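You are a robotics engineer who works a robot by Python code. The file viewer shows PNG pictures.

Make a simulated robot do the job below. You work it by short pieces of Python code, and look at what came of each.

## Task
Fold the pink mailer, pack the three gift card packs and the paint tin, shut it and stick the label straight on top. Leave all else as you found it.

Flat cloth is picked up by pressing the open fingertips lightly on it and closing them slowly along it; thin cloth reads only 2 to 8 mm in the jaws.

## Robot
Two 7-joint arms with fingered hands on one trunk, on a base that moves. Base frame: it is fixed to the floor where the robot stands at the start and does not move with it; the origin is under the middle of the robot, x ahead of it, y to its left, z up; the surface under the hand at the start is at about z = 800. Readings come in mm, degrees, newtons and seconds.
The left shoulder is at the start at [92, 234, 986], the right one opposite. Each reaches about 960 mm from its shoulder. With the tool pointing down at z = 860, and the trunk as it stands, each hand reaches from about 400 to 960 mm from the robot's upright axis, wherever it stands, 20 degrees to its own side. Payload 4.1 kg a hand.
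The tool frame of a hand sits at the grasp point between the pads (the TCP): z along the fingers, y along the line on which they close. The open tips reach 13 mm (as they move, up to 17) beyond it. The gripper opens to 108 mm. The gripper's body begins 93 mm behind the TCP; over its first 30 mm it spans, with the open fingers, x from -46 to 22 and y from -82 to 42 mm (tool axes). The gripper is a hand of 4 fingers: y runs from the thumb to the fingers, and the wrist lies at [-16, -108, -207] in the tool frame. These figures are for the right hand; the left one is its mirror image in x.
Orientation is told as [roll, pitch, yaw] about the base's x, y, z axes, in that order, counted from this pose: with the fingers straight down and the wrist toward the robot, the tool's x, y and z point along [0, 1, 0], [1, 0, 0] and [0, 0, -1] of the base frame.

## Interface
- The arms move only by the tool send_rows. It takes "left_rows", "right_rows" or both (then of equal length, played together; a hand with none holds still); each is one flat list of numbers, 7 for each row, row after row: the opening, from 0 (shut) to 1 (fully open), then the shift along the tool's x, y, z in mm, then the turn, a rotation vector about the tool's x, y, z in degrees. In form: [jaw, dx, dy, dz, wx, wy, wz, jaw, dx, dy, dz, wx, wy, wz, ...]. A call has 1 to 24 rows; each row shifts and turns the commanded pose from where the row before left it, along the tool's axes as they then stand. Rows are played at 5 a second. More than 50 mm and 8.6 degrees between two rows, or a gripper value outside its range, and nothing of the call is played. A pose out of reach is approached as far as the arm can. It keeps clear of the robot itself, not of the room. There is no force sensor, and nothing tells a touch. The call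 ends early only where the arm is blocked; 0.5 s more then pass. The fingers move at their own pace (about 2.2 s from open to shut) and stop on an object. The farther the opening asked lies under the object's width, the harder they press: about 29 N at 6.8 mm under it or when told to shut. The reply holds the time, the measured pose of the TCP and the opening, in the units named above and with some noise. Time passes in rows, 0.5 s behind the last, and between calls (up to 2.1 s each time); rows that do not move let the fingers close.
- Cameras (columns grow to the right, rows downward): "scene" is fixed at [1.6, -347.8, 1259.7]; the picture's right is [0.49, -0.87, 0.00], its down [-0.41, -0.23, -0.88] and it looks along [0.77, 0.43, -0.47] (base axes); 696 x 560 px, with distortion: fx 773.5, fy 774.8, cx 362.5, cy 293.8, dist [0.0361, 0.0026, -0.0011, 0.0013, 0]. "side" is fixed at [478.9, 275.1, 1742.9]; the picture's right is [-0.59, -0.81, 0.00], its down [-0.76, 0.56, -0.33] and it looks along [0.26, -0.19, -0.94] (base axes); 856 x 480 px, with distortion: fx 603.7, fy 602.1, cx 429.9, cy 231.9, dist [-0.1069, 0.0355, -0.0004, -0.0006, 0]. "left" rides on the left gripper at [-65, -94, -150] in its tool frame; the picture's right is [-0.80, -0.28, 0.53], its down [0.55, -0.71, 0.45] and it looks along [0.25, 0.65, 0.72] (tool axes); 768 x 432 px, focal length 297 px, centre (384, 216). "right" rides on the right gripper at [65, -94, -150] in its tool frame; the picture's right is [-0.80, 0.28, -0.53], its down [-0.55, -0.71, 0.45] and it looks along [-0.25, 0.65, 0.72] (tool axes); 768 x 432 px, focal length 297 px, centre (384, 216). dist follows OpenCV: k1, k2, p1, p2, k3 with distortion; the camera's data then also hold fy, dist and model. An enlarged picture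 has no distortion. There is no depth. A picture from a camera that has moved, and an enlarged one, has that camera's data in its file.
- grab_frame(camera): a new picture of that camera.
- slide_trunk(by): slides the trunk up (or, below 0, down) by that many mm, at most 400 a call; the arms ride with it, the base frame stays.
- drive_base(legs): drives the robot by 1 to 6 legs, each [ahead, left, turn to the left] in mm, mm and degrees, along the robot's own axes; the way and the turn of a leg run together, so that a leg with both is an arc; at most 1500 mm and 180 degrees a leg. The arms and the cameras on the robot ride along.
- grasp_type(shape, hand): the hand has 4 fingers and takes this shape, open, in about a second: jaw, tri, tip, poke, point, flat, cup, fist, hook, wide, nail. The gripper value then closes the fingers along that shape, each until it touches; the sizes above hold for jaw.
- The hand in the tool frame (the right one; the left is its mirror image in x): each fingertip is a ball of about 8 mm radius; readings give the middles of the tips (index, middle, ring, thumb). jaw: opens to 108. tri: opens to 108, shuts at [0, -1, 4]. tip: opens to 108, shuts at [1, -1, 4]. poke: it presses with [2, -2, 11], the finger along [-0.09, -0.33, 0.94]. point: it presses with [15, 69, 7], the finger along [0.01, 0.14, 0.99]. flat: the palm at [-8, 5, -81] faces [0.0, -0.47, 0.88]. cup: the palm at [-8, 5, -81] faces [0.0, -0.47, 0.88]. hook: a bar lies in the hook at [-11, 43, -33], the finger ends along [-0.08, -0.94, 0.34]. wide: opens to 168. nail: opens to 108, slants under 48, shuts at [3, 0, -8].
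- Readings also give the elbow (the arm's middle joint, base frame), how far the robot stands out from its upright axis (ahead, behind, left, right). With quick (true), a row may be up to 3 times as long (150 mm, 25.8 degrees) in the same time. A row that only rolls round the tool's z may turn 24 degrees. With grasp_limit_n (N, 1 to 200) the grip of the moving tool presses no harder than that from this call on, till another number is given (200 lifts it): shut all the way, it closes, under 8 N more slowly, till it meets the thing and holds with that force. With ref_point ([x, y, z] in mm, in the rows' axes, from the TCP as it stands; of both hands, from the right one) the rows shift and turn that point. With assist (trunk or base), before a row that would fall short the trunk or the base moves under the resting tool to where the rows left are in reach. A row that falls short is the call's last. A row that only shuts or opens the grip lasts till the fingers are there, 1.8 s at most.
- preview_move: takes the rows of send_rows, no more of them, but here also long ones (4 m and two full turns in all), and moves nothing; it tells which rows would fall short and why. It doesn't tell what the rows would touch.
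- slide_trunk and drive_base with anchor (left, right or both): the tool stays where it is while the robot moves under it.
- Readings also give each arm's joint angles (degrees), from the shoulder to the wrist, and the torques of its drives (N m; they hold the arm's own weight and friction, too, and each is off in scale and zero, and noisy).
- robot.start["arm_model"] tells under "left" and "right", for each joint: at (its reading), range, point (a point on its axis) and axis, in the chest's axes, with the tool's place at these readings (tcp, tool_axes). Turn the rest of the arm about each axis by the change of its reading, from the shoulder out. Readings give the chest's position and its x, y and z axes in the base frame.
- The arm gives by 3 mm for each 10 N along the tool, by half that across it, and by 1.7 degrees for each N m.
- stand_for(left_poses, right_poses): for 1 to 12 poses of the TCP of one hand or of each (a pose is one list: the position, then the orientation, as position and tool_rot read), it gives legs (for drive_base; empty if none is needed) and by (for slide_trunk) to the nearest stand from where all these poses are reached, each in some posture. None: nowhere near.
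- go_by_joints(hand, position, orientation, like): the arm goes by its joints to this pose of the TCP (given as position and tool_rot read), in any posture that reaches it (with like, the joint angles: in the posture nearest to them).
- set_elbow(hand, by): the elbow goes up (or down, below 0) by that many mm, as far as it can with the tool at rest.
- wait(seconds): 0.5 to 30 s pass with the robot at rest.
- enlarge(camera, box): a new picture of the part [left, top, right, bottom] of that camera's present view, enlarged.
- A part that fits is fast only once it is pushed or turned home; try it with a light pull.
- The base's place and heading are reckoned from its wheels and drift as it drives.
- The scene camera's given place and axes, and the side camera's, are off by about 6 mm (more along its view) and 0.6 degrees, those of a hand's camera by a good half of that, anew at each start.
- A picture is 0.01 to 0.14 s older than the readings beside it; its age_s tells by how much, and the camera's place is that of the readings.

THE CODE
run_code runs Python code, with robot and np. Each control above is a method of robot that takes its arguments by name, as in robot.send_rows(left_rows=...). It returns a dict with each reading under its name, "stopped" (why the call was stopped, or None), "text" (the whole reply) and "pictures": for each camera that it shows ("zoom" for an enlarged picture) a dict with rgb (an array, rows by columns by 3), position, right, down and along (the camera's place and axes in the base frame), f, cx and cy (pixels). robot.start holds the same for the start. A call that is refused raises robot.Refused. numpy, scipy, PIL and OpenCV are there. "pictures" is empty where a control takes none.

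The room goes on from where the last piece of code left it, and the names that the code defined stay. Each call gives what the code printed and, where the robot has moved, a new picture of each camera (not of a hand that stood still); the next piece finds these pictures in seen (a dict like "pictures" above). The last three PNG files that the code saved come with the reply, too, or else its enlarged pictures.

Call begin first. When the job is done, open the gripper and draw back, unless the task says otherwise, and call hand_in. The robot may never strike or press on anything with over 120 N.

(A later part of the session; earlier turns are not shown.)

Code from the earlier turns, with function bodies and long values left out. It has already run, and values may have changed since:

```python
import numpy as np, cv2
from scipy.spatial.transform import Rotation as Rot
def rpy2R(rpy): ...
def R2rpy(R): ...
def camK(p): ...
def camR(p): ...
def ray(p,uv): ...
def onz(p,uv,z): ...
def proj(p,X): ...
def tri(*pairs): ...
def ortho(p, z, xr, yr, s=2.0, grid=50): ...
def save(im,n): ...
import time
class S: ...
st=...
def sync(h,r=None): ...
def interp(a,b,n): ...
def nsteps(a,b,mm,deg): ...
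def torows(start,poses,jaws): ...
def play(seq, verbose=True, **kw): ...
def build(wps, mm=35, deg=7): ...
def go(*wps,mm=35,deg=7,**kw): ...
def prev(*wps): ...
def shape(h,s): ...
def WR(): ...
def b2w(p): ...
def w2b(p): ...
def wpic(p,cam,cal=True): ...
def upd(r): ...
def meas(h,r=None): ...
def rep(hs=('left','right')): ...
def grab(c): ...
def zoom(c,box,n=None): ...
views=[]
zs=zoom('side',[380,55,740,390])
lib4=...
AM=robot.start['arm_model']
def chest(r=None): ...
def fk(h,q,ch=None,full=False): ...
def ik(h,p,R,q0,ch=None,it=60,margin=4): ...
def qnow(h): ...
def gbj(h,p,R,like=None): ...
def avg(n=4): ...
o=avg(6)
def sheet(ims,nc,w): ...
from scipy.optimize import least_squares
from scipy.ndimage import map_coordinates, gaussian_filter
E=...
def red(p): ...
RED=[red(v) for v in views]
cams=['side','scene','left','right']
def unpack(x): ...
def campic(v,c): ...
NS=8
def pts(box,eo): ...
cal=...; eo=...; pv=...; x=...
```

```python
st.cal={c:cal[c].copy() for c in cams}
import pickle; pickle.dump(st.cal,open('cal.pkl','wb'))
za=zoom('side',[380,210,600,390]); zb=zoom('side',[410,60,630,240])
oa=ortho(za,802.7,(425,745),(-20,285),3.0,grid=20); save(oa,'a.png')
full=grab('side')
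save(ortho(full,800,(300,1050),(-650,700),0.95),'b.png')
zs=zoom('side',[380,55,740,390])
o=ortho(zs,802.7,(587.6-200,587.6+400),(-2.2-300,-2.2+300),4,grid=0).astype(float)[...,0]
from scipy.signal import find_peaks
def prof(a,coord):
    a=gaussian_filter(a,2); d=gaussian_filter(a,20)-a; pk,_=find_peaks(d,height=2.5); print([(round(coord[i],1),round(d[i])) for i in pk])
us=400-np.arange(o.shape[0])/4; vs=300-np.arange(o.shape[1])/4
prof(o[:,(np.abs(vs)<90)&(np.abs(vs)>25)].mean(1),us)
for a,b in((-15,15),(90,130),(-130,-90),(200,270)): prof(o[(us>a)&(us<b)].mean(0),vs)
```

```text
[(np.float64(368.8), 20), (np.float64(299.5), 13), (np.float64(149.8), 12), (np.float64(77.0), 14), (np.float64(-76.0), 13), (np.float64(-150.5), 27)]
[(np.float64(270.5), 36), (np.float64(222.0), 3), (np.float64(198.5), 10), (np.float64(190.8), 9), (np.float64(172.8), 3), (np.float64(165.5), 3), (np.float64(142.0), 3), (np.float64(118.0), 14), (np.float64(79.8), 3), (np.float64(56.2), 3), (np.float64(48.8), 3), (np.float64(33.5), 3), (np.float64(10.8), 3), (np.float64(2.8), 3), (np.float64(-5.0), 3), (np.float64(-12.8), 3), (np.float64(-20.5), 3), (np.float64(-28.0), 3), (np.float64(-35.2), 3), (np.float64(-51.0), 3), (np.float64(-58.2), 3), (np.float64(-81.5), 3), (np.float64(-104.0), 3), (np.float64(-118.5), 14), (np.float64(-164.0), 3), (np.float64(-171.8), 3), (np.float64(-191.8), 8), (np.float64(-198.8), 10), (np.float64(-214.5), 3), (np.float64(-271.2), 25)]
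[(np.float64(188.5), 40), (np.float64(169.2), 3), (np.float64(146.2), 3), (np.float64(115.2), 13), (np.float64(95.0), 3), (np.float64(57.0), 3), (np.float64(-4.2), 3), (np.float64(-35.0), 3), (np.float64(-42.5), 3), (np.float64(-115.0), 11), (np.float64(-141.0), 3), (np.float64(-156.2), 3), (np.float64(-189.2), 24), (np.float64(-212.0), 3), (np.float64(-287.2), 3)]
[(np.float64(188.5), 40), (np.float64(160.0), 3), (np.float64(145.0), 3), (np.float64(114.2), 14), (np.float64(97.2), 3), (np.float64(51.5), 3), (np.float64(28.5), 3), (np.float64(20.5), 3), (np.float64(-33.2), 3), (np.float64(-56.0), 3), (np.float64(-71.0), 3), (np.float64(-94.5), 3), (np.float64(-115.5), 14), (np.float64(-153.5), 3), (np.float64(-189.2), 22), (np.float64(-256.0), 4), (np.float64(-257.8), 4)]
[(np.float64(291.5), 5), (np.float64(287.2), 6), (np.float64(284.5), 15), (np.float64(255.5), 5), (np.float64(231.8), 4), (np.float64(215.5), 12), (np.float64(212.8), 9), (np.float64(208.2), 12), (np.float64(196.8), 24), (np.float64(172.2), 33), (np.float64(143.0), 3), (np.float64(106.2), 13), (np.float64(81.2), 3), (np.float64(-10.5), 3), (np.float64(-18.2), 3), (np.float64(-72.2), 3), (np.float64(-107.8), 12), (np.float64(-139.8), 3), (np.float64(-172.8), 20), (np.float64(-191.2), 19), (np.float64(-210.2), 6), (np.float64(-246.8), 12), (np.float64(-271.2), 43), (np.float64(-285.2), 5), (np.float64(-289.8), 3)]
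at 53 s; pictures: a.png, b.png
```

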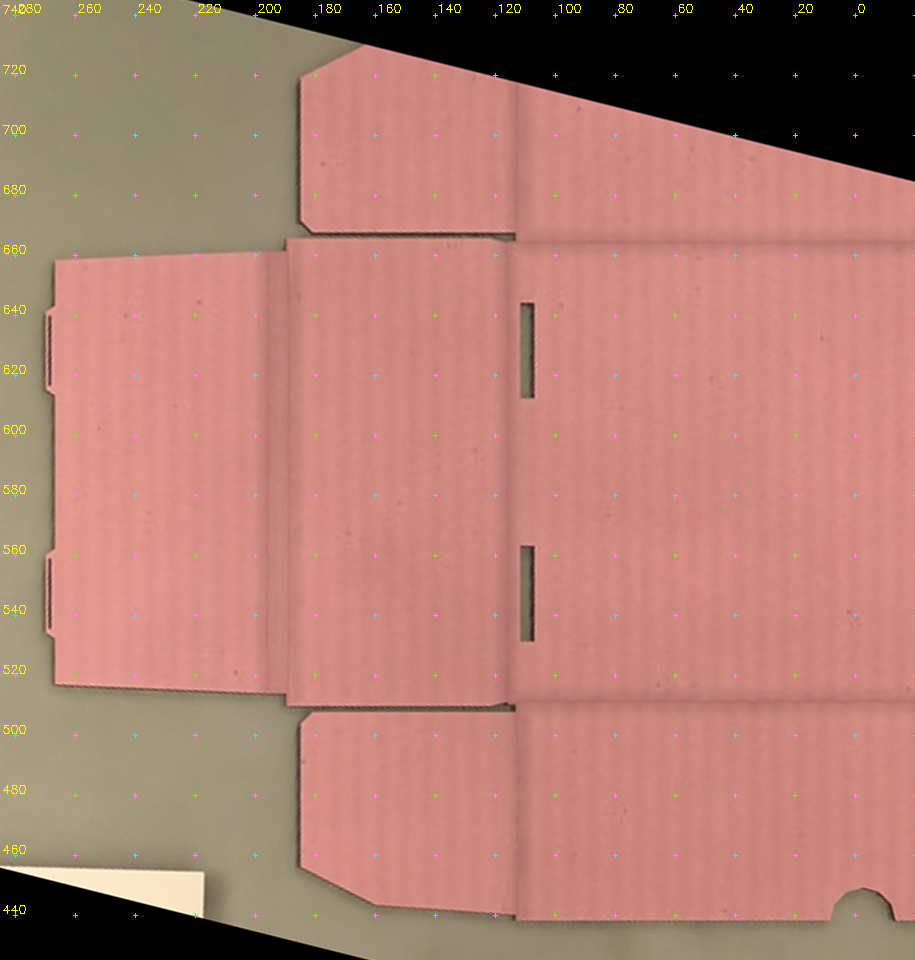

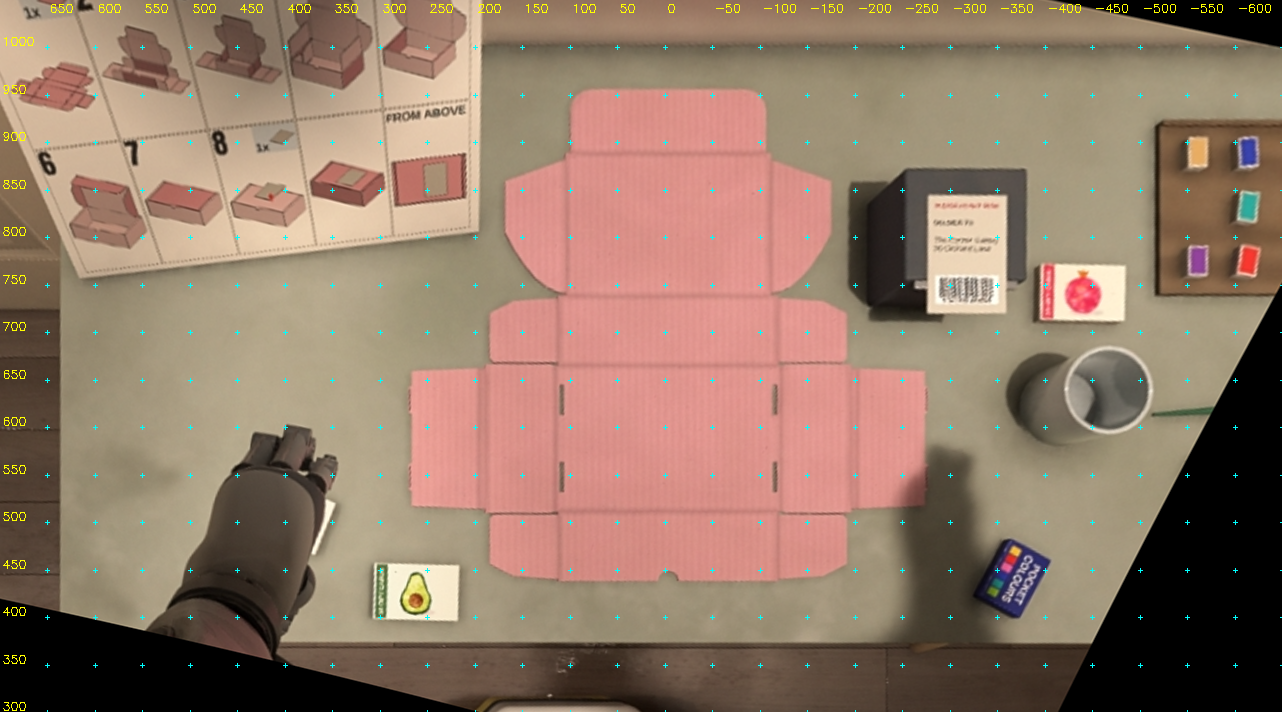

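```python
lib5=r'''
def sheet(ims,nc,w):
    ims=[cv2.resize(i,(w,int(w*i.shape[0]/i.shape[1])),interpolation=cv2.INTER_AREA) for i in ims]
    h=max(i.shape[0] for i in ims); ims=[np.pad(i,((0,h-i.shape[0]),(0,0),(0,0))) for i in ims]
    while len(ims)%nc: ims.append(ims[0]*0)
    return np.vstack([np.hstack(ims[k:k+nc]) for k in range(0,len(ims),nc)])
def oplane(p,O,ea,eb,ar,br,s=3,grid=20,gain=1.0):
    # columns: a increasing ; rows: b increasing
    A,B=np.meshgrid(np.arange(ar[0],ar[1],1/s),np.arange(br[0],br[1],1/s))
    P=np.array(O)+A[...,None]*np.array(ea)+B[...,None]*np.array(eb)
    K,d=camK(p);Xc=(P.reshape(-1,3)-np.array(p['position']))@camR(p).T
    x=Xc[:,0]/Xc[:,2];y=Xc[:,1]/Xc[:,2];r2=x*x+y*y;k=1+d[0]*r2+d[1]*r2*r2
    u=K[0,0]*(x*k+2*d[2]*x*y+d[3]*(r2+2*x*x))+K[0,2];v=K[1,1]*(y*k+d[2]*(r2+2*y*y)+2*d[3]*x*y)+K[1,2]
    im=cv2.remap(np.ascontiguousarray(p['rgb']),u.reshape(A.shape).astype('f4'),v.reshape(A.shape).astype('f4'),cv2.INTER_CUBIC)
    if gain!=1: im=(255*(im/255.)**(1/gain)).astype('u1')
    if grid:
        for a in np.arange(np.ceil(ar[0]/grid)*grid,ar[1],grid):
            c=int((a-ar[0])*s); cv2.putText(im,'%d'%a,(c-8,12),0,0.35,(255,255,0),1)
            for b in np.arange(np.ceil(br[0]/grid)*grid,br[1],grid):
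                cv2.drawMarker(im,(c,int((b-br[0])*s)),(0,255,255),cv2.MARKER_CROSS,4,1)
        for b in np.arange(np.ceil(br[0]/grid)*grid,br[1],grid): cv2.putText(im,'%d'%b,(1,int((b-br[0])*s)+4),0,0.35,(255,255,0),1)
    return im
def zat(c,X,rad,n=None,gain=1.0):
    p=st.pics[c] if c in('side','scene') else grab(c)
    uv=proj(p,X)[0]; r=rad*p['f']/abs((np.array(X)-p['position'])@p['along'])
    H,W=p['rgb'].shape[:2]; rx=r*max(1,W/H)
    b=[max(0,uv[0]-rx),max(0,uv[1]-r),min(W,uv[0]+rx),min(H,uv[1]+r)]
    z=zoom(c,b)
    if n: save((255*(z['rgb']/255.)**(1/gain)).astype('u1'),n)
    return z
def jaw(h,j,**kw): return go({h:(None,None,j)},**kw)
'''
open('lib5.py','w').write(lib5); exec(lib5)
go({'right':([480,-480,960],rpy2R([0,0,0]))})
pl=np.array([600,100,900.])
ex=pl+[0,0,50]-st.pics['scene']['position'];ex/=np.linalg.norm(ex)
ey=np.cross([0,0,-1],ex);ey/=np.linalg.norm(ey);ez=np.cross(ex,ey)
RL=np.array([ex,ey,ez]).T;print(R2rpy(RL))
go({'left':(pl+[0,0,60],RL)},{'left':(pl,RL)})
def hv(h,x=0,s=2.2):
    p,R=meas(h); z=zat('scene',p+R@[0,20,-70],140)
    return oplane(z,p+R[:,0]*x,R[:,1],R[:,2],(-110,135),(-170,25),s,gain=1.5)
HV={}
for s,j in (('jaw',1),('jaw',0),('nail',1),('nail',0.4),('nail',0),('tip',0),('poke',1),('point',1),('flat',1),('hook',1),('fist',1),('wide',1)):
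    if st.last['left_shape']!=s: shape('left',s)
    if j!=1: jaw('left',j); upd(robot.wait(seconds=1)); print(s,j,st.last['left_fingertips'],st.last['left_gripper_width'])
    im=hv('left'); cv2.putText(im,'%s %s'%(s,j),(40,40),0,0.7,(255,255,255),2); HV[s,j]=im
L=list(HV.values())
save(sheet(L[:4],2,539),'a.png');save(sheet(L[4:8],2,539),'b.png');save(sheet(L[8:],2,539),'c.png')
```

```text
right t=55.6 pos [ 479.4 -480.3  960.1] rpy [-0.   0.3 -0.1] err [-0.6 -0.3  0.1] 0.3deg w 107.8 q [ 60 121 -47 128  99 -57  35]
[-23.2   0.  -36.1]
left t=59.1 pos [600.8  99.9 899.2] rpy [-23.    0.  -36.1] err [ 0.8 -0.1 -0.8] 0.2deg w 107.8 q [ 76  65 -55 116  95 -58  41]
left t=63.6 pos [600.8  99.9 899.1] rpy [-23.    0.1 -36.1] err [ 0.8 -0.1 -0.9] 0.2deg w 0.0 q [ 76  65 -55 116  95 -58  41]
jaw 0 [[-8.9, 6.7, 4.7], [9.9, -5.8, -1.3], [27.0, 4.5, 0.3], [-2.6, 0.9, -0.1]] 0.0
left nail [[-2.4, 55.4, 5.1], [9.7, -5.5, -50.2], [26.7, -8.9, -58.4], [6.4, -55.8, 3.3]]
left t=67.7 pos [600.8  99.9 899.1] rpy [-23.    0.1 -36.1] err [ 0.8 -0.1 -0.9] 0.2deg w 43.0 q [ 76  65 -55 116  95 -58  41]
nail 0.4 [[-0.7, 29.2, -6.6], [10.0, -4.0, -51.7], [26.7, -9.4, -59.8], [0.4, -30.1, -8.5]] 43.0
left t=70.8 pos [600.8  99.9 899.1] rpy [-23.    0.1 -36.1] err [ 0.8 -0.1 -0.9] 0.2deg w 0.0 q [ 76  65 -55 116  95 -58  41]
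nail 0 [[-4.2, 4.4, -7.4], [9.0, -2.9, -63.7], [26.9, -6.1, -70.2], [-3.0, -4.8, -10.5]] 0.0
left tip [[0.3, 56.7, 3.2], [9.3, -3.9, -52.7], [27.4, -7.7, -60.4], [6.5, -55.4, 4.7]]
left t=78.2 pos [600.8  99.9 899.1] rpy [-23.    0.1 -36.1] err [ 0.8 -0.1 -0.9] 0.2deg w 44.8 q [ 76  65 -55 116  95 -58  41]
tip 0 [[-2.4, 9.0, 5.3], [8.9, -3.7, -50.3], [26.7, -7.9, -59.6], [4.1, -36.6, 2.9]] 26.7
left poke [[-1.8, 4.1, 4.4], [9.9, -3.0, -48.9], [27.8, -7.2, -53.8], [-5.4, -2.6, -43.2]]
left point [[-15.5, 69.5, 1.3], [10.7, -7.5, -59.5], [27.4, -11.0, -61.5], [-10.3, 36.7, -29.4]]
left flat [[-13.2, 101.0, -22.3], [11.9, 107.4, -13.6], [33.6, 96.1, -16.4], [-13.5, 51.6, -28.2]]
left hook [[-9.9, 53.4, -12.5], [11.2, 45.7, -8.4], [31.0, 38.4, -14.4], [-13.5, 47.3, -25.2]]
left fist [[-8.5, 17.4, -18.8], [9.5, -7.5, -59.2], [26.7, -10.7, -62.3], [-10.3, 24.4, -30.6]]
left wide [[-9.1, 84.3, -15.4], [10.3, 83.8, -14.7], [29.9, 84.2, -17.4], [9.9, -84.4, -12.3]]
at 87 s; pictures: scene, right, left, side, a.png, b.png, c.png
```

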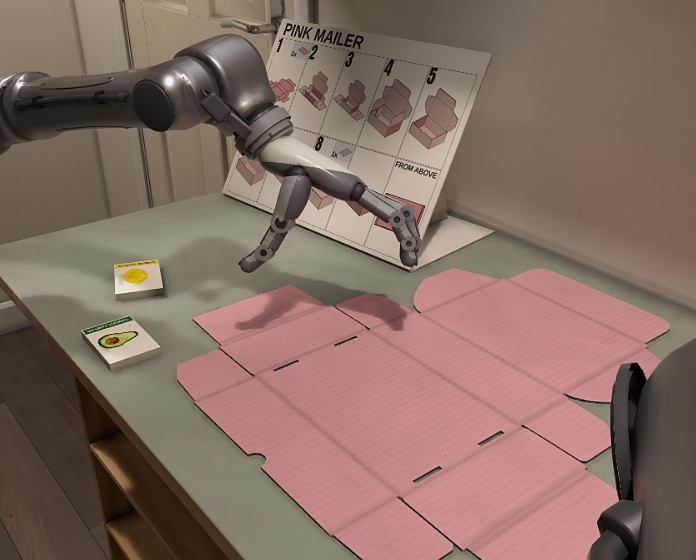

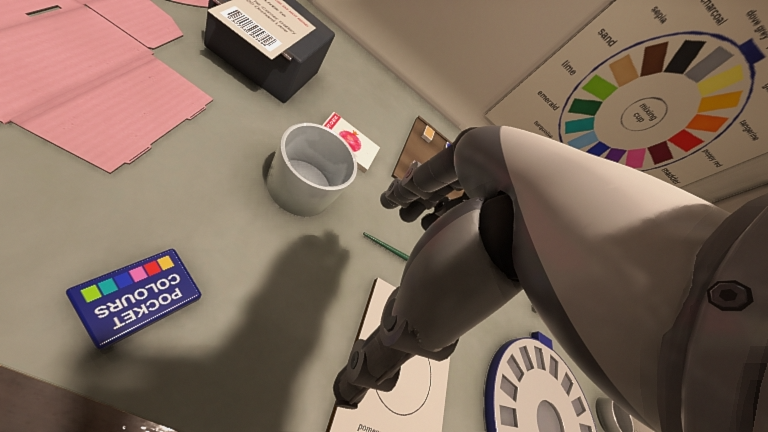

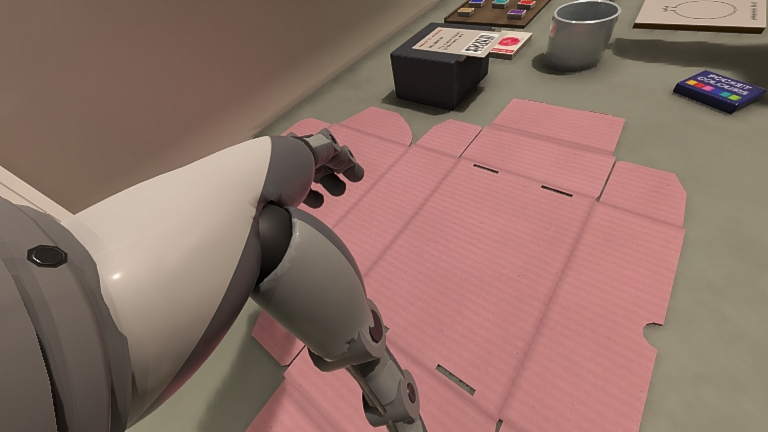

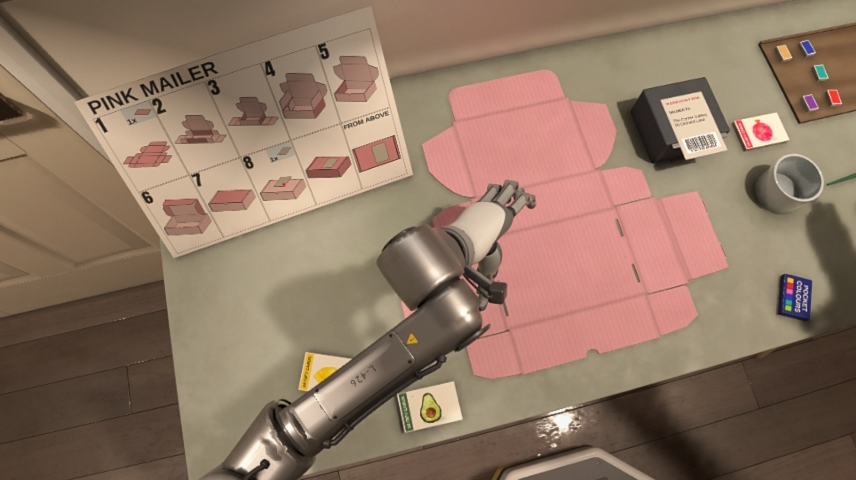

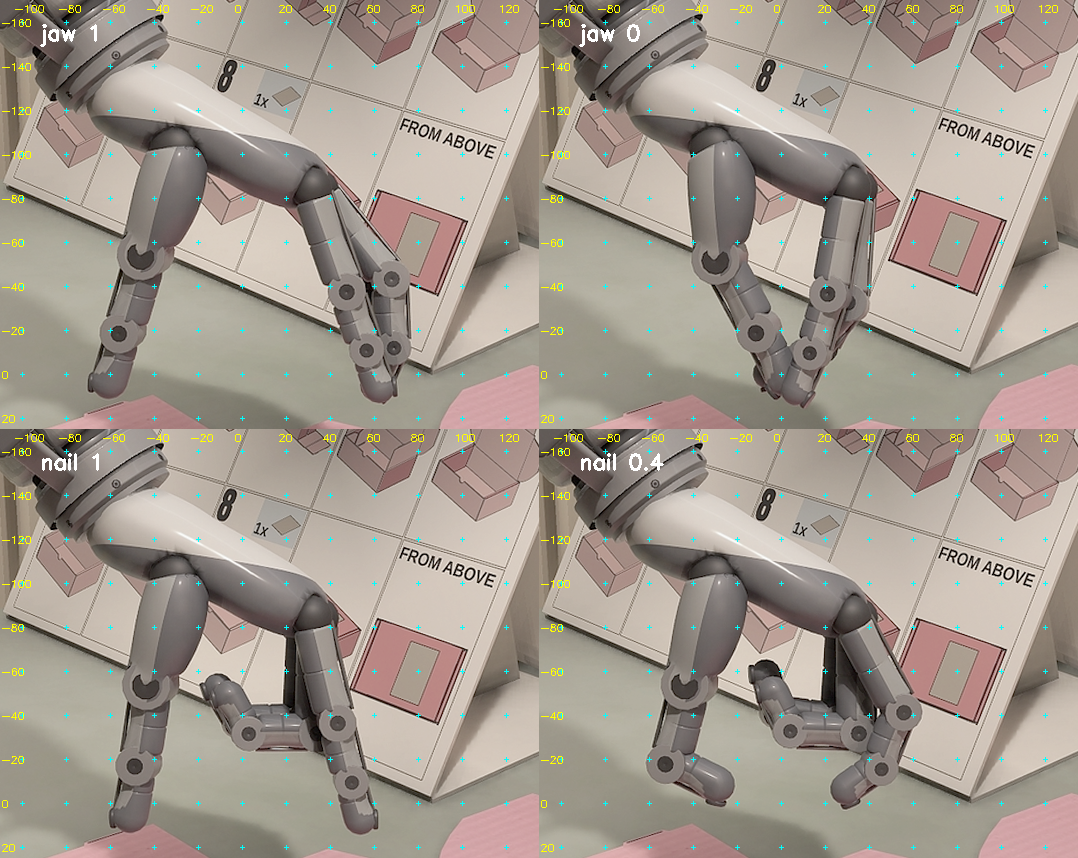

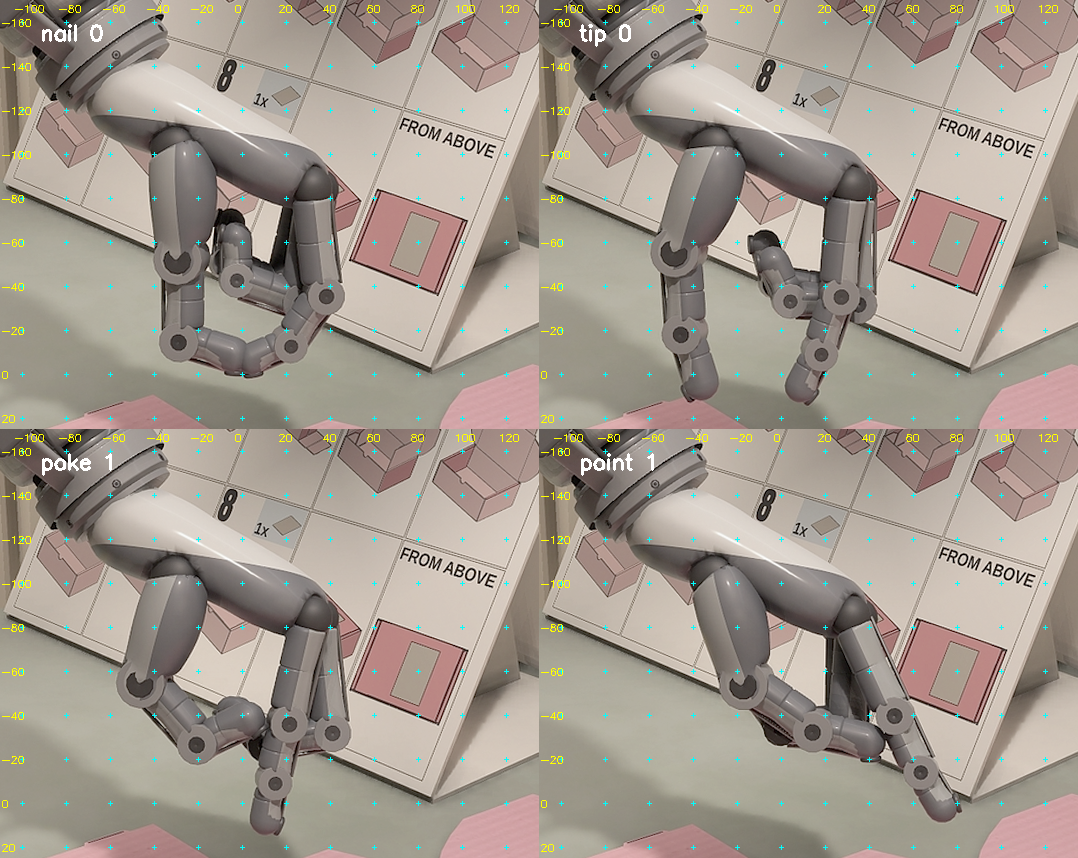

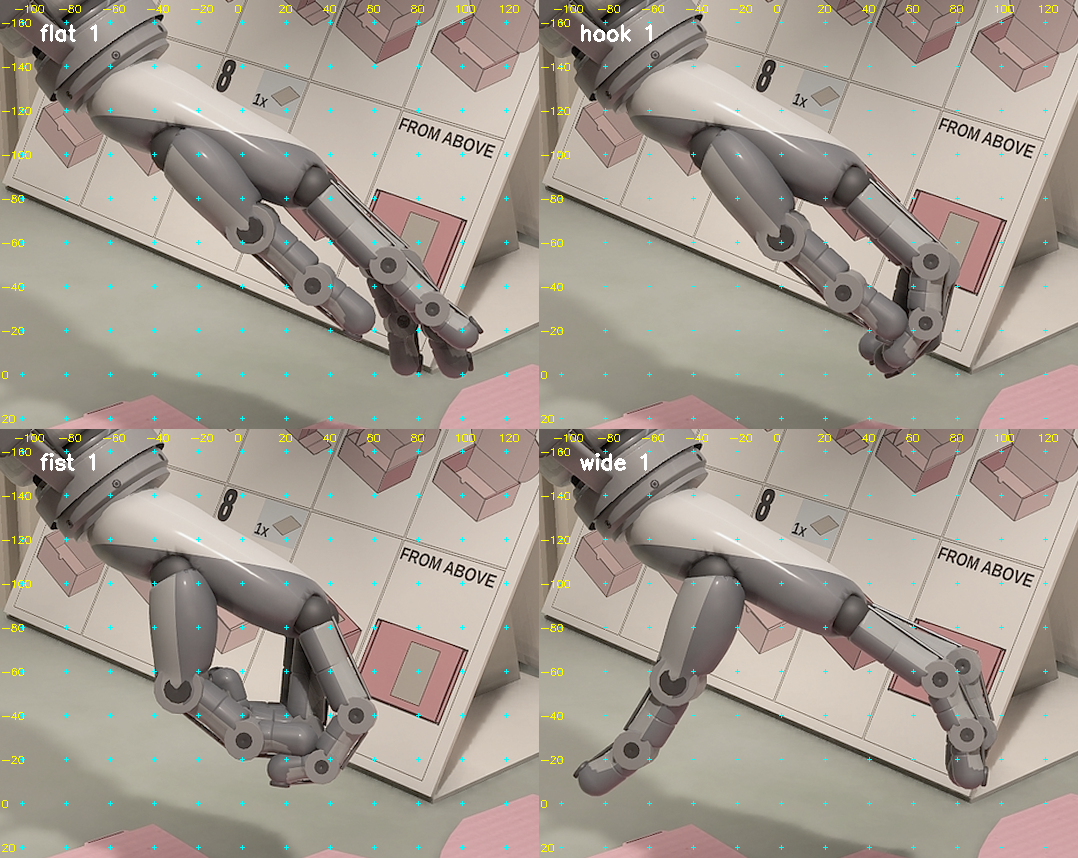

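```python
shape('left','nail')
ims=[]
for j in (0.7,0.44,0.25):
    jaw('left',j); upd(robot.wait(seconds=1)); print(j,st.last['left_fingertips'])
    p,R=meas('left'); z=zat('scene',p+R@[0,0,-10],55)
    ims.append(oplane(z,p,R[:,1],R[:,2],(-65,65),(-30,15),8,grid=5,gain=1.6))
save(np.vstack(ims),'a.png')
```

```text
left nail [[0.2, 60.3, 4.6], [10.1, -2.1, -46.5], [28.4, -7.0, -55.7], [7.9, -63.0, 0.9]]
left t=89.3 pos [600.8  99.9 899.1] rpy [-23.    0.1 -36.1] err [ 0.8 -0.1 -0.9] 0.2deg w 77.0 q [ 76  65 -55 116  95 -58  41]
0.7 [[-0.4, 46.6, 4.3], [9.3, -3.8, -51.0], [27.1, -6.7, -59.8], [4.2, -46.3, 2.5]]
left t=92.0 pos [600.8  99.9 899.1] rpy [-23.    0.1 -36.1] err [ 0.8 -0.1 -0.9] 0.2deg w 47.9 q [ 76  65 -55 116  95 -58  41]
0.44 [[-0.7, 32.5, -6.6], [9.3, -3.8, -51.0], [27.1, -6.7, -59.8], [1.8, -31.6, -8.8]]
left t=94.3 pos [600.8  99.9 899.1] rpy [-23.    0.1 -36.1] err [ 0.8 -0.1 -0.9] 0.2deg w 26.6 q [ 76  65 -55 116  95 -58  41]
0.25 [[-1.1, 21.3, -6.8], [9.3, -3.8, -51.0], [27.0, -7.6, -58.9], [0.5, -21.6, -8.7]]
at 95 s; pictures: scene, left, side, a.png
```

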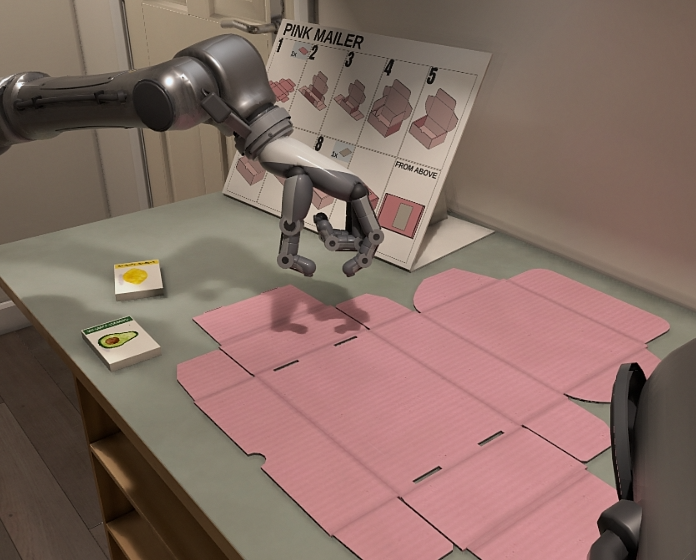

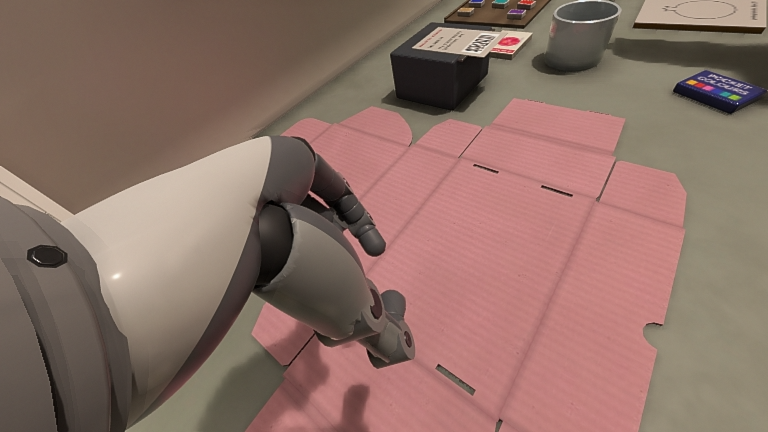

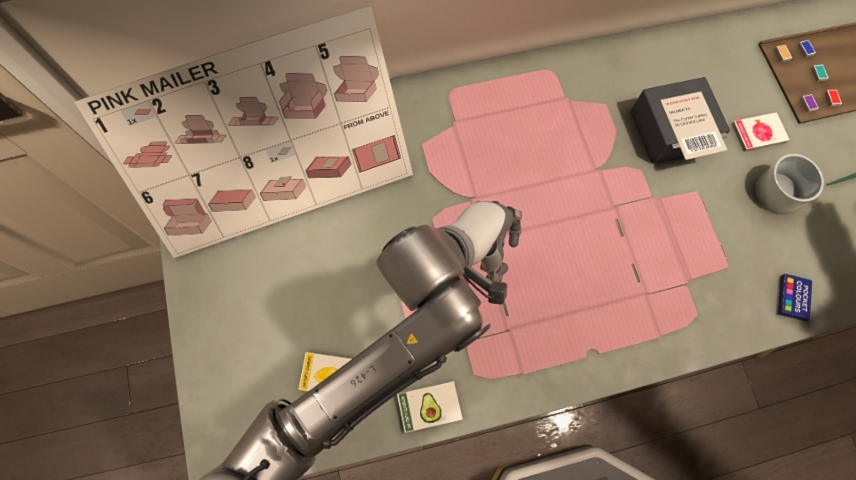

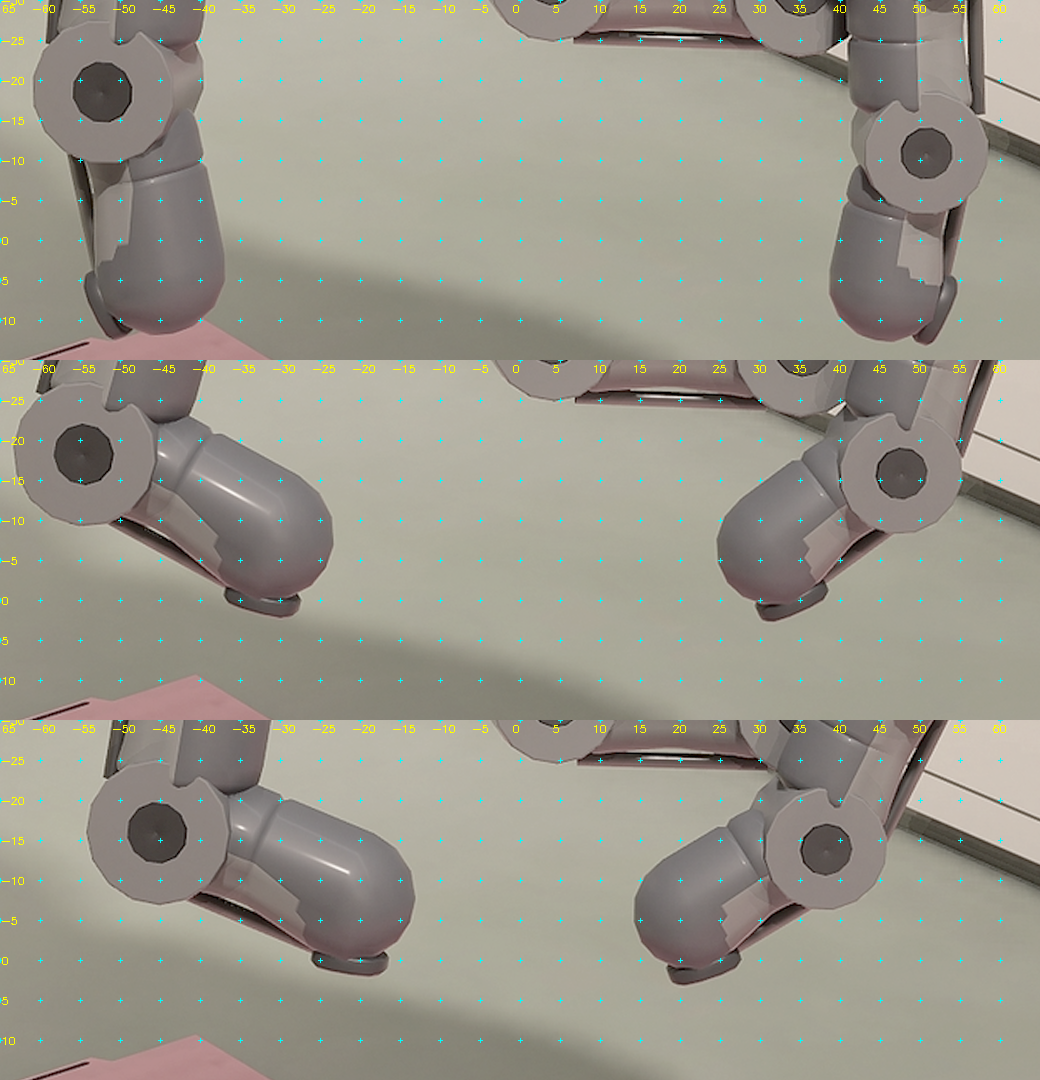

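```python
lib6=r'''
def at(pt,rpy,off,j=None):
    R=rpy if np.ndim(rpy)==2 else rpy2R(rpy); p=np.array(pt,float)-R@np.array(off,float)
    return (p,R) if j is None else (p,R,j)
def tips(h):
    p,R=meas(h); return p+np.array(st.last[h+'_fingertips'])@R.T
def chk(h,poses,q=None):
    q=qnow(h) if q is None else q
    for t in poses:
        q,e,a=ik(h,t[0],t[1],q); P,RR,pts,_=fk(h,q,full=True)
        print(h,t[0],R2rpy(t[1]),'q',np.round(q).astype(int),'e %.1f %.1f'%(e,a),'elbow',pts[3],'wrist',pts[5])
    return q
def tell(h):
    print(h,'err',meas(h)[0]-st.cmd[h][0],'tips tool',st.last[h+'_fingertips'],'\n    W',tips(h).round(1).tolist())
'''
open('lib6.py','w').write(lib6); exec(lib6)
shape('left','nail'); jaw('left',0.44)
NT=np.array([1.8,-28,2.0])  # left thumb nail tip
hold=at([620,-135,802.7],[0,0,60],[0,0,11.5])
chk('right',[hold])
sc=[at([432,60,800],[0,-9,-15],NT),at([460,60,850],[0,-9,-15],NT),at([510,60,865],[0,-9,-15],NT)]
chk('left',sc)
prev({'right':(hold[0]+[0,0,150],hold[1]),'left':(sc[0][0]+[0,0,100],sc[0][1])},{'right':hold,'left':sc[0]},{'left':sc[1]},{'left':sc[2]})
```

```text
left nail [[-0.5, 42.9, 3.4], [9.3, -3.8, -51.0], [27.0, -7.6, -58.9], [5.4, -43.5, 0.7]]
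left t=98.1 pos [600.8  99.9 899.2] rpy [-23.    0.1 -36.1] err [ 0.8 -0.1 -0.8] 0.2deg w 47.9 q [ 76  65 -55 116  95 -58  41]
right [ 620.  -135.   814.2] [ 0.  0. 60.] q [ 67  61 -53 115  86 -62   7] e 0.0 0.0 elbow [ 362.  -496.7  963.9] wrist [ 579.9 -236.9 1021.1]
left [457.9  51.2 806.4] [ -0.  -9. -15.] q [  54   31  -52  140   30 -111   72] e 53.3 3.0 elbow [396.8 364.9 801.3] wrist [385.3  80.6 989.3]
left [485.9  51.2 856.4] [ -0.  -9. -15.] q [  63   36  -48  140   43 -111   76] e 33.2 2.9 elbow [423.  377.9 872.1] wrist [ 395.4   87.4 1050.6]
left [535.9  51.2 871.4] [ -0.  -9. -15.] q [  63   38  -46  139   42 -108   74] e 0.0 0.0 elbow [418.4 393.  878.3] wrist [ 405.6  102.8 1058.9]
left hand would fall short: row 1, 2, 3 (row 1: joint 4, 6 at its end (1 is at the shoulder); short by 40.0 mm and 8.0 degrees; another posture of the arm reaches the last pose; with assist the robot looks for a place from which the rows are in reach)
left fingertips at the last pose, as now bent (base frame): [[564.0, -7.0, 883.0], [537.0, 26.0, 921.0], [543.0, 43.0, 929.0], [516.0, 33.0, 875.0]]
right fingertips at the last pose, as now bent (base frame): [[590.0, -148.0, 810.0], [603.0, -162.0, 810.0], [614.0, -177.0, 814.0], [504.0, -235.0, 812.0]]
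at 98 s; pictures: scene, left, side
```

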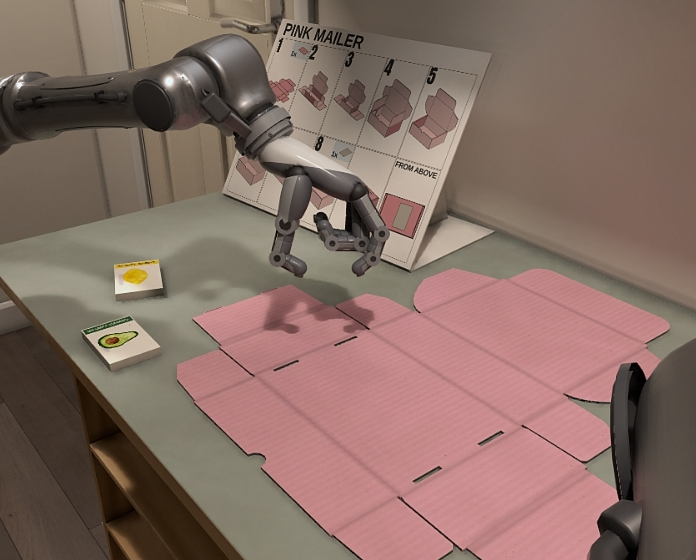

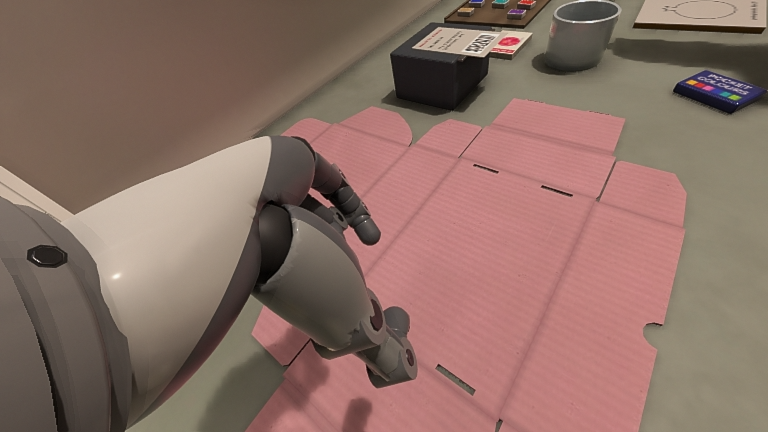

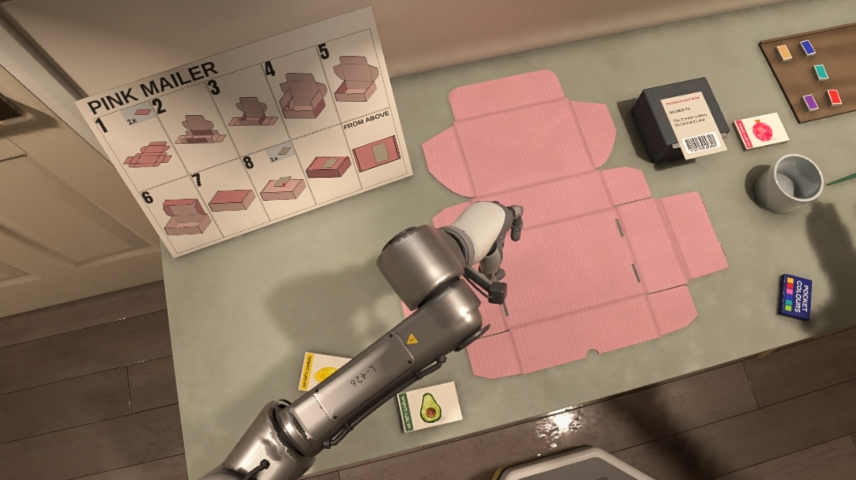

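```python
import itertools
seeds=[[74,80,-40,120,92,-80,20],[50,50,-50,110,60,-80,60],[40,70,-60,100,90,-40,0]]
def best(h,p,R,ch):
    b=None
    for s in seeds:
        q,e,a=ik(h,p,R,s,ch,it=40,margin=6)
        if e<1 and a<0.5:
            el=fk(h,q,ch,True)[2][3]
            if el[2]>880 or el[0]<280: return True
    return False
tests=[([x,y,810],[0,pt,yw]) for x in (460,590,740) for y in (30,170,290) for yw,pt in ((0,-9),(-45,0),(-90,0),(-90,-30),(-135,0),(0,-45))]
t0=time.time()
for dx,dz in ((0,0),(0,150),(0,300),(-100,0),(-100,150),(-100,300)):
    cp,C=chest(); ch=(cp+[dx,0,dz],C)
    ok=np.array([best('left',np.array(p,float),rpy2R(r),ch) for p,r in tests]).reshape(3,3,6)
    print(dx,dz,ok.sum(),[' '.join(''.join('x' if k else '.' for k in b) for b in a) for a in ok])
print(time.time()-t0)
```

```text
0 0 41 ['..xxxx ..xxx. ..xxx.', 'xxxxxx xxxxxx xxxxxx', 'xxxx.. xxxx.. xxxx.x']
0 150 47 ['xxxxxx .xxxxx .xxxxx', 'xxxxxx xxxxxx xxxxxx', 'xxxx.. xxxx.x xxx..x']
0 300 46 ['xxxxxx xxxxxx xxxxxx', 'xxxxxx xxxxxx xxxxxx', 'xx...x xxx..x xx...x']
-100 0 41 ['xxxxxx .xxxx. xxxxx.', 'xxxxxx xxxxxx xxxxxx', 'xx.... xx...x xx...x']
-100 150 45 ['xxxxxx xxxxxx xxxxxx', 'xxxxxx xxxxxx xxxxxx', 'xx...x xx...x xx...x']
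-100 300 38 ['xxxxxx xxxxxx xxxxxx', 'xxxx.x xxxx.x xxx..x', 'x....x x....x x....x']
8.705068588256836
at 98 s; pictures: none, as the robot has not moved
```

```python
r=upd(robot.slide_trunk(by=170)); print(r['chest position'],r['stopped'])
for h in ('left','right'): st.cmd[h]=(st.cmd[h][0]+[0,0,170],st.cmd[h][1])
rep()
hold=at([620,-135,802.7],[0,0,60],[0,0,11.5])
sc=at([430,70,800],[0,-9,-20],NT)
go({'right':(hold[0]+[0,0,150],hold[1]),'left':(sc[0]+[0,0,120],sc[1])},{'right':(hold[0]+[0,0,10],hold[1]),'left':(sc[0]+[0,0,10],sc[1])})
tell('right');tell('left')
for dz in (4,1,-2,-5):
    go({'right':(hold[0]+[0,0,dz],hold[1])},mm=4,verbose=False); print(dz); tell('right')
for dz in (4,2,0,-2):
    go({'left':(sc[0]+[0,0,dz],sc[1])},mm=4,verbose=False); print(dz); tell('left')
```

```text
[23.7, 168.4, 1137.6] None
left t=100.8 pos [ 602.6   98.9 1068.9] rpy [-23.    0.1 -36.2] err [ 2.6 -1.1 -1.1] 0.2deg w 48.8 q [ 76  65 -55 116  96 -58  41]
right t=100.8 pos [ 480.2 -481.1 1129.7] rpy [ 0.1  0.3 -0.1] err [ 0.2 -1.1 -0.3] 0.3deg w 107.8 q [ 60 121 -47 129  99 -57  35]
STOPPED/short: None | ['left hand out of reach, approached as far as the arm can: row 11 (row 11: joint 3, 4 at its end (1 is at the shoulder); short by 14.0 mm and 2.0 degrees)', "left joints allow a turn about the tool's z of: [360.0, 0.0]", "right joints allow a turn about the tool's z of: [150.0, -190.0]"]
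Traceback (most recent call last):
  File "code18", line 7, in <module>
    go({'right':(hold[0]+[0,0,150],hold[1]),'left':(sc[0]+[0,0,120],sc[1])},{'right':(hold[0]+[0,0,10],hold[1]),'left':(sc[0]+[0,0,10],sc[1])})
    ~~^^^^^^^^^^^^^^^^^^^^^^^^^^^^^^^^^^^^^^^^^^^^^^^^^^^^^^^^^^^^^^^^^^^^^^^^^^^^^^^^^^^^^^^^^^^^^^^^^^^^^^^^^^^^^^^^^^^^^^^^^^^^^^^^^^^^^^^^^
RuntimeError: move stopped
at 105 s; pictures: scene, right, left, side
```

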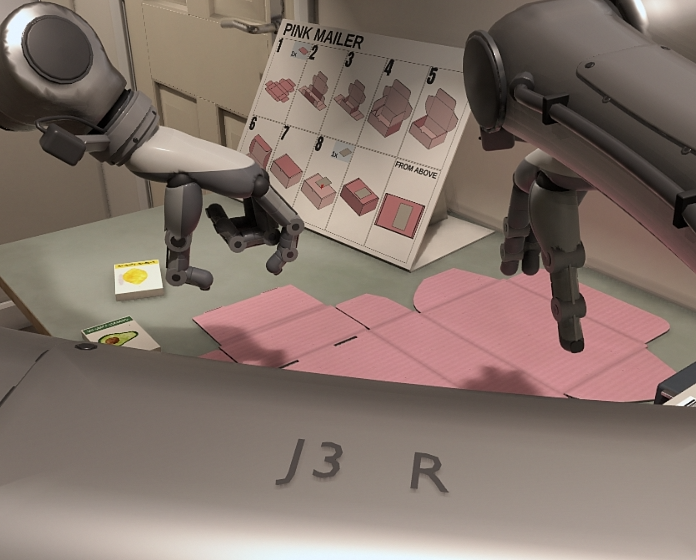

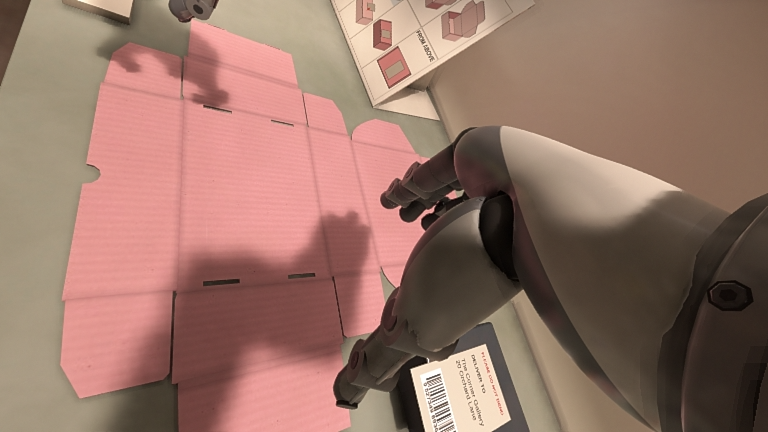

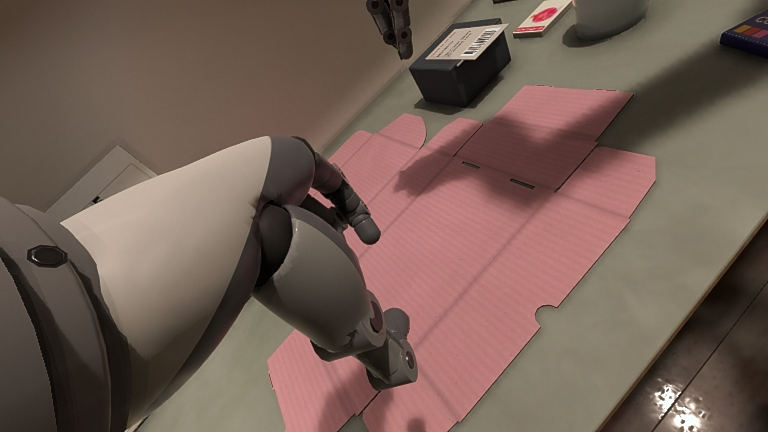

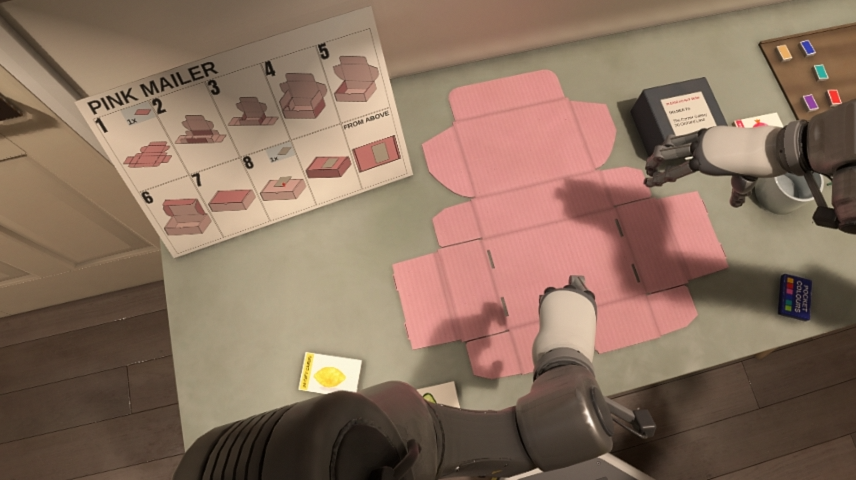

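```python
lib7=r'''
def precheck(seq):
    n=len(next(iter(seq.values()))); idx=sorted(set(np.linspace(0,n-1,min(n,24)).round().astype(int)))
    args={h+'_rows':torows(st.cmd[h],[(L[i][0],L[i][1]) for i in idx],[L[i][2] for i in idx]) for h,L in seq.items()}
    try: t=robot.preview_move(**args)['text']
    except robot.Refused as e: print('preview refused',e); return True
    bad=[l for l in t.split('\n') if 'short' in l]
    if bad: print('PREVIEW (%d rows):'%len(idx),bad); return False
    return True
def go(*wps,mm=35,deg=7,check=True,**kw):
    seq=build(wps,mm,deg)
    if check and not precheck(seq): raise RuntimeError('preview says short; nothing moved')
    return play(seq,**kw)
def trunk(by,anchor=None):
    r=upd(robot.slide_trunk(by=by,**({'anchor':anchor} if anchor else {})))
    for h in ('left','right'):
        if anchor not in (h,'both'): st.cmd[h]=(st.cmd[h][0]+[0,0,by],st.cmd[h][1])
    print('chest z',r['chest position'][2],r['stopped']); rep()
def up(t,dz): return (t[0]+[0,0,dz],)+tuple(t[1:])
def sh(t,d): return (t[0]+np.array(d,float),)+tuple(t[1:])
'''
open('lib7.py','w').write(lib7); exec(lib7)
trunk(130,'both')
go({'right':up(hold,10),'left':up(sc,10)})
tell('right');tell('left')
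for dz in (4,1,-2,-5):
    go({'right':(hold[0]+[0,0,dz],hold[1])},mm=4,verbose=False); print(dz); tell('right')
for dz in (4,2,0,-2):
    go({'left':(sc[0]+[0,0,dz],sc[1])},mm=4,verbose=False); print(dz); tell('left')
```

```text
chest z 1267.7 None
left t=107.5 pos [476.8  64.3 945. ] rpy [ -3.3  -7.2 -22.3] err [ 0.3 -0.5 -1.3] 0.0deg w 48.8 q [ 107   38 -146  136   -7  -59  149]
right t=107.5 pos [ 607.  -162.8  980.3] rpy [ 0.1  0.1 54.8] err [-0.5 -0.  -0.4] 0.0deg w 107.8 q [ 55  62 -61 118  69 -51  13]
left t=109.6 pos [456.   58.2 815.9] rpy [  0.2  -8.8 -20. ] err [ 0.9 -0.7 -0.5] 0.3deg w 48.8 q [  71   38 -127  125   -9  -74  126]
right t=109.6 pos [ 621.8 -135.1  824.7] rpy [-0.3  0.1 60.1] err [ 1.8 -0.1  0.5] 0.3deg w 107.8 q [ 48  50 -69 102  62 -41   2]
right err [ 1.8 -0.1  0.5] tips tool [[9.2, 60.9, 3.7], [-10.2, 62.6, 4.2], [-28.0, 62.5, -0.2], [-7.6, -61.2, 1.4]] 
    W [[644.2, -77.7, 820.8], [661.9, -85.9, 820.4], [677.3, -94.8, 824.9], [597.9, -191.9, 823.4]]
left err [ 0.9 -0.7 -0.5] tips tool [[-1.7, 31.7, -6.9], [9.3, -3.8, -51.0], [26.8, -8.0, -59.7], [1.9, -31.8, -8.8]] 
    W [[483.9, 46.2, 827.6], [448.3, 70.7, 865.8], [449.1, 89.0, 873.8], [425.9, 71.2, 819.7]]
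4
right err [ 1.8  0.5 -0.7] tips tool [[9.2, 60.9, 3.7], [-10.2, 62.6, 4.2], [-28.0, 62.5, -0.2], [-7.6, -61.2, 1.4]] 
    W [[644.2, -77.2, 813.5], [661.9, -85.4, 813.1], [677.3, -94.3, 817.6], [597.9, -191.4, 816.4]]
1
right err [ 2.7 -0.1 -0. ] tips tool [[9.2, 60.9, 3.7], [-10.2, 62.6, 4.2], [-28.0, 62.5, -0.2], [-7.6, -61.2, 1.4]] 
    W [[645.1, -77.8, 811.5], [662.8, -86.0, 811.1], [678.1, -94.9, 815.5], [598.8, -192.0, 813.8]]
-2
right err [2.8 0.5 2.5] tips tool [[9.2, 60.9, 3.7], [-10.2, 62.6, 4.2], [-28.0, 62.5, -0.2], [-7.6, -61.2, 1.4]] 
    W [[645.2, -77.1, 811.6], [662.9, -85.3, 811.2], [678.2, -94.2, 815.7], [598.9, -191.3, 812.7]]
-5
right err [2.9 0.6 5. ] tips tool [[9.2, 60.9, 3.7], [-10.2, 62.6, 4.2], [-28.0, 62.5, -0.2], [-7.6, -61.2, 1.4]] 
    W [[645.3, -77.0, 811.2], [663.0, -85.2, 810.9], [678.3, -94.2, 815.4], [599.0, -191.3, 812.1]]
4
left err [-0.4 -0.3  0.3] tips tool [[-1.7, 31.7, -6.9], [9.3, -3.8, -51.0], [26.8, -8.0, -59.7], [1.9, -31.8, -8.8]] 
    W [[482.5, 46.7, 822.4], [446.9, 71.2, 860.6], [447.7, 89.5, 868.6], [424.5, 71.6, 814.5]]
2
left err [ 0.  -0.9 -0.6] tips tool [[-1.7, 31.7, -6.9], [9.3, -3.8, -51.0], [26.8, -8.0, -59.7], [1.9, -31.8, -8.8]] 
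    W [[483.0, 46.1, 819.5], [447.4, 70.6, 857.7], [448.2, 88.9, 865.7], [424.9, 71.0, 811.6]]
0
left err [-0.3 -0.3 -1.1] tips tool [[-1.7, 31.7, -6.9], [9.3, -3.8, -51.0], [26.8, -8.0, -59.7], [1.9, -31.8, -8.8]] 
    W [[482.6, 46.7, 817.0], [447.0, 71.2, 855.2], [447.8, 89.5, 863.2], [424.6, 71.6, 809.1]]
-2
left err [-0.1  0.5  1.4] tips tool [[-1.7, 31.7, -6.9], [9.3, -3.8, -51.0], [26.8, -8.0, -59.7], [1.9, -31.8, -8.8]] 
    W [[482.8, 47.5, 817.5], [447.2, 72.0, 855.7], [448.0, 90.3, 863.7], [424.8, 72.5, 809.6]]
at 114 s; pictures: scene, right, left, side
```

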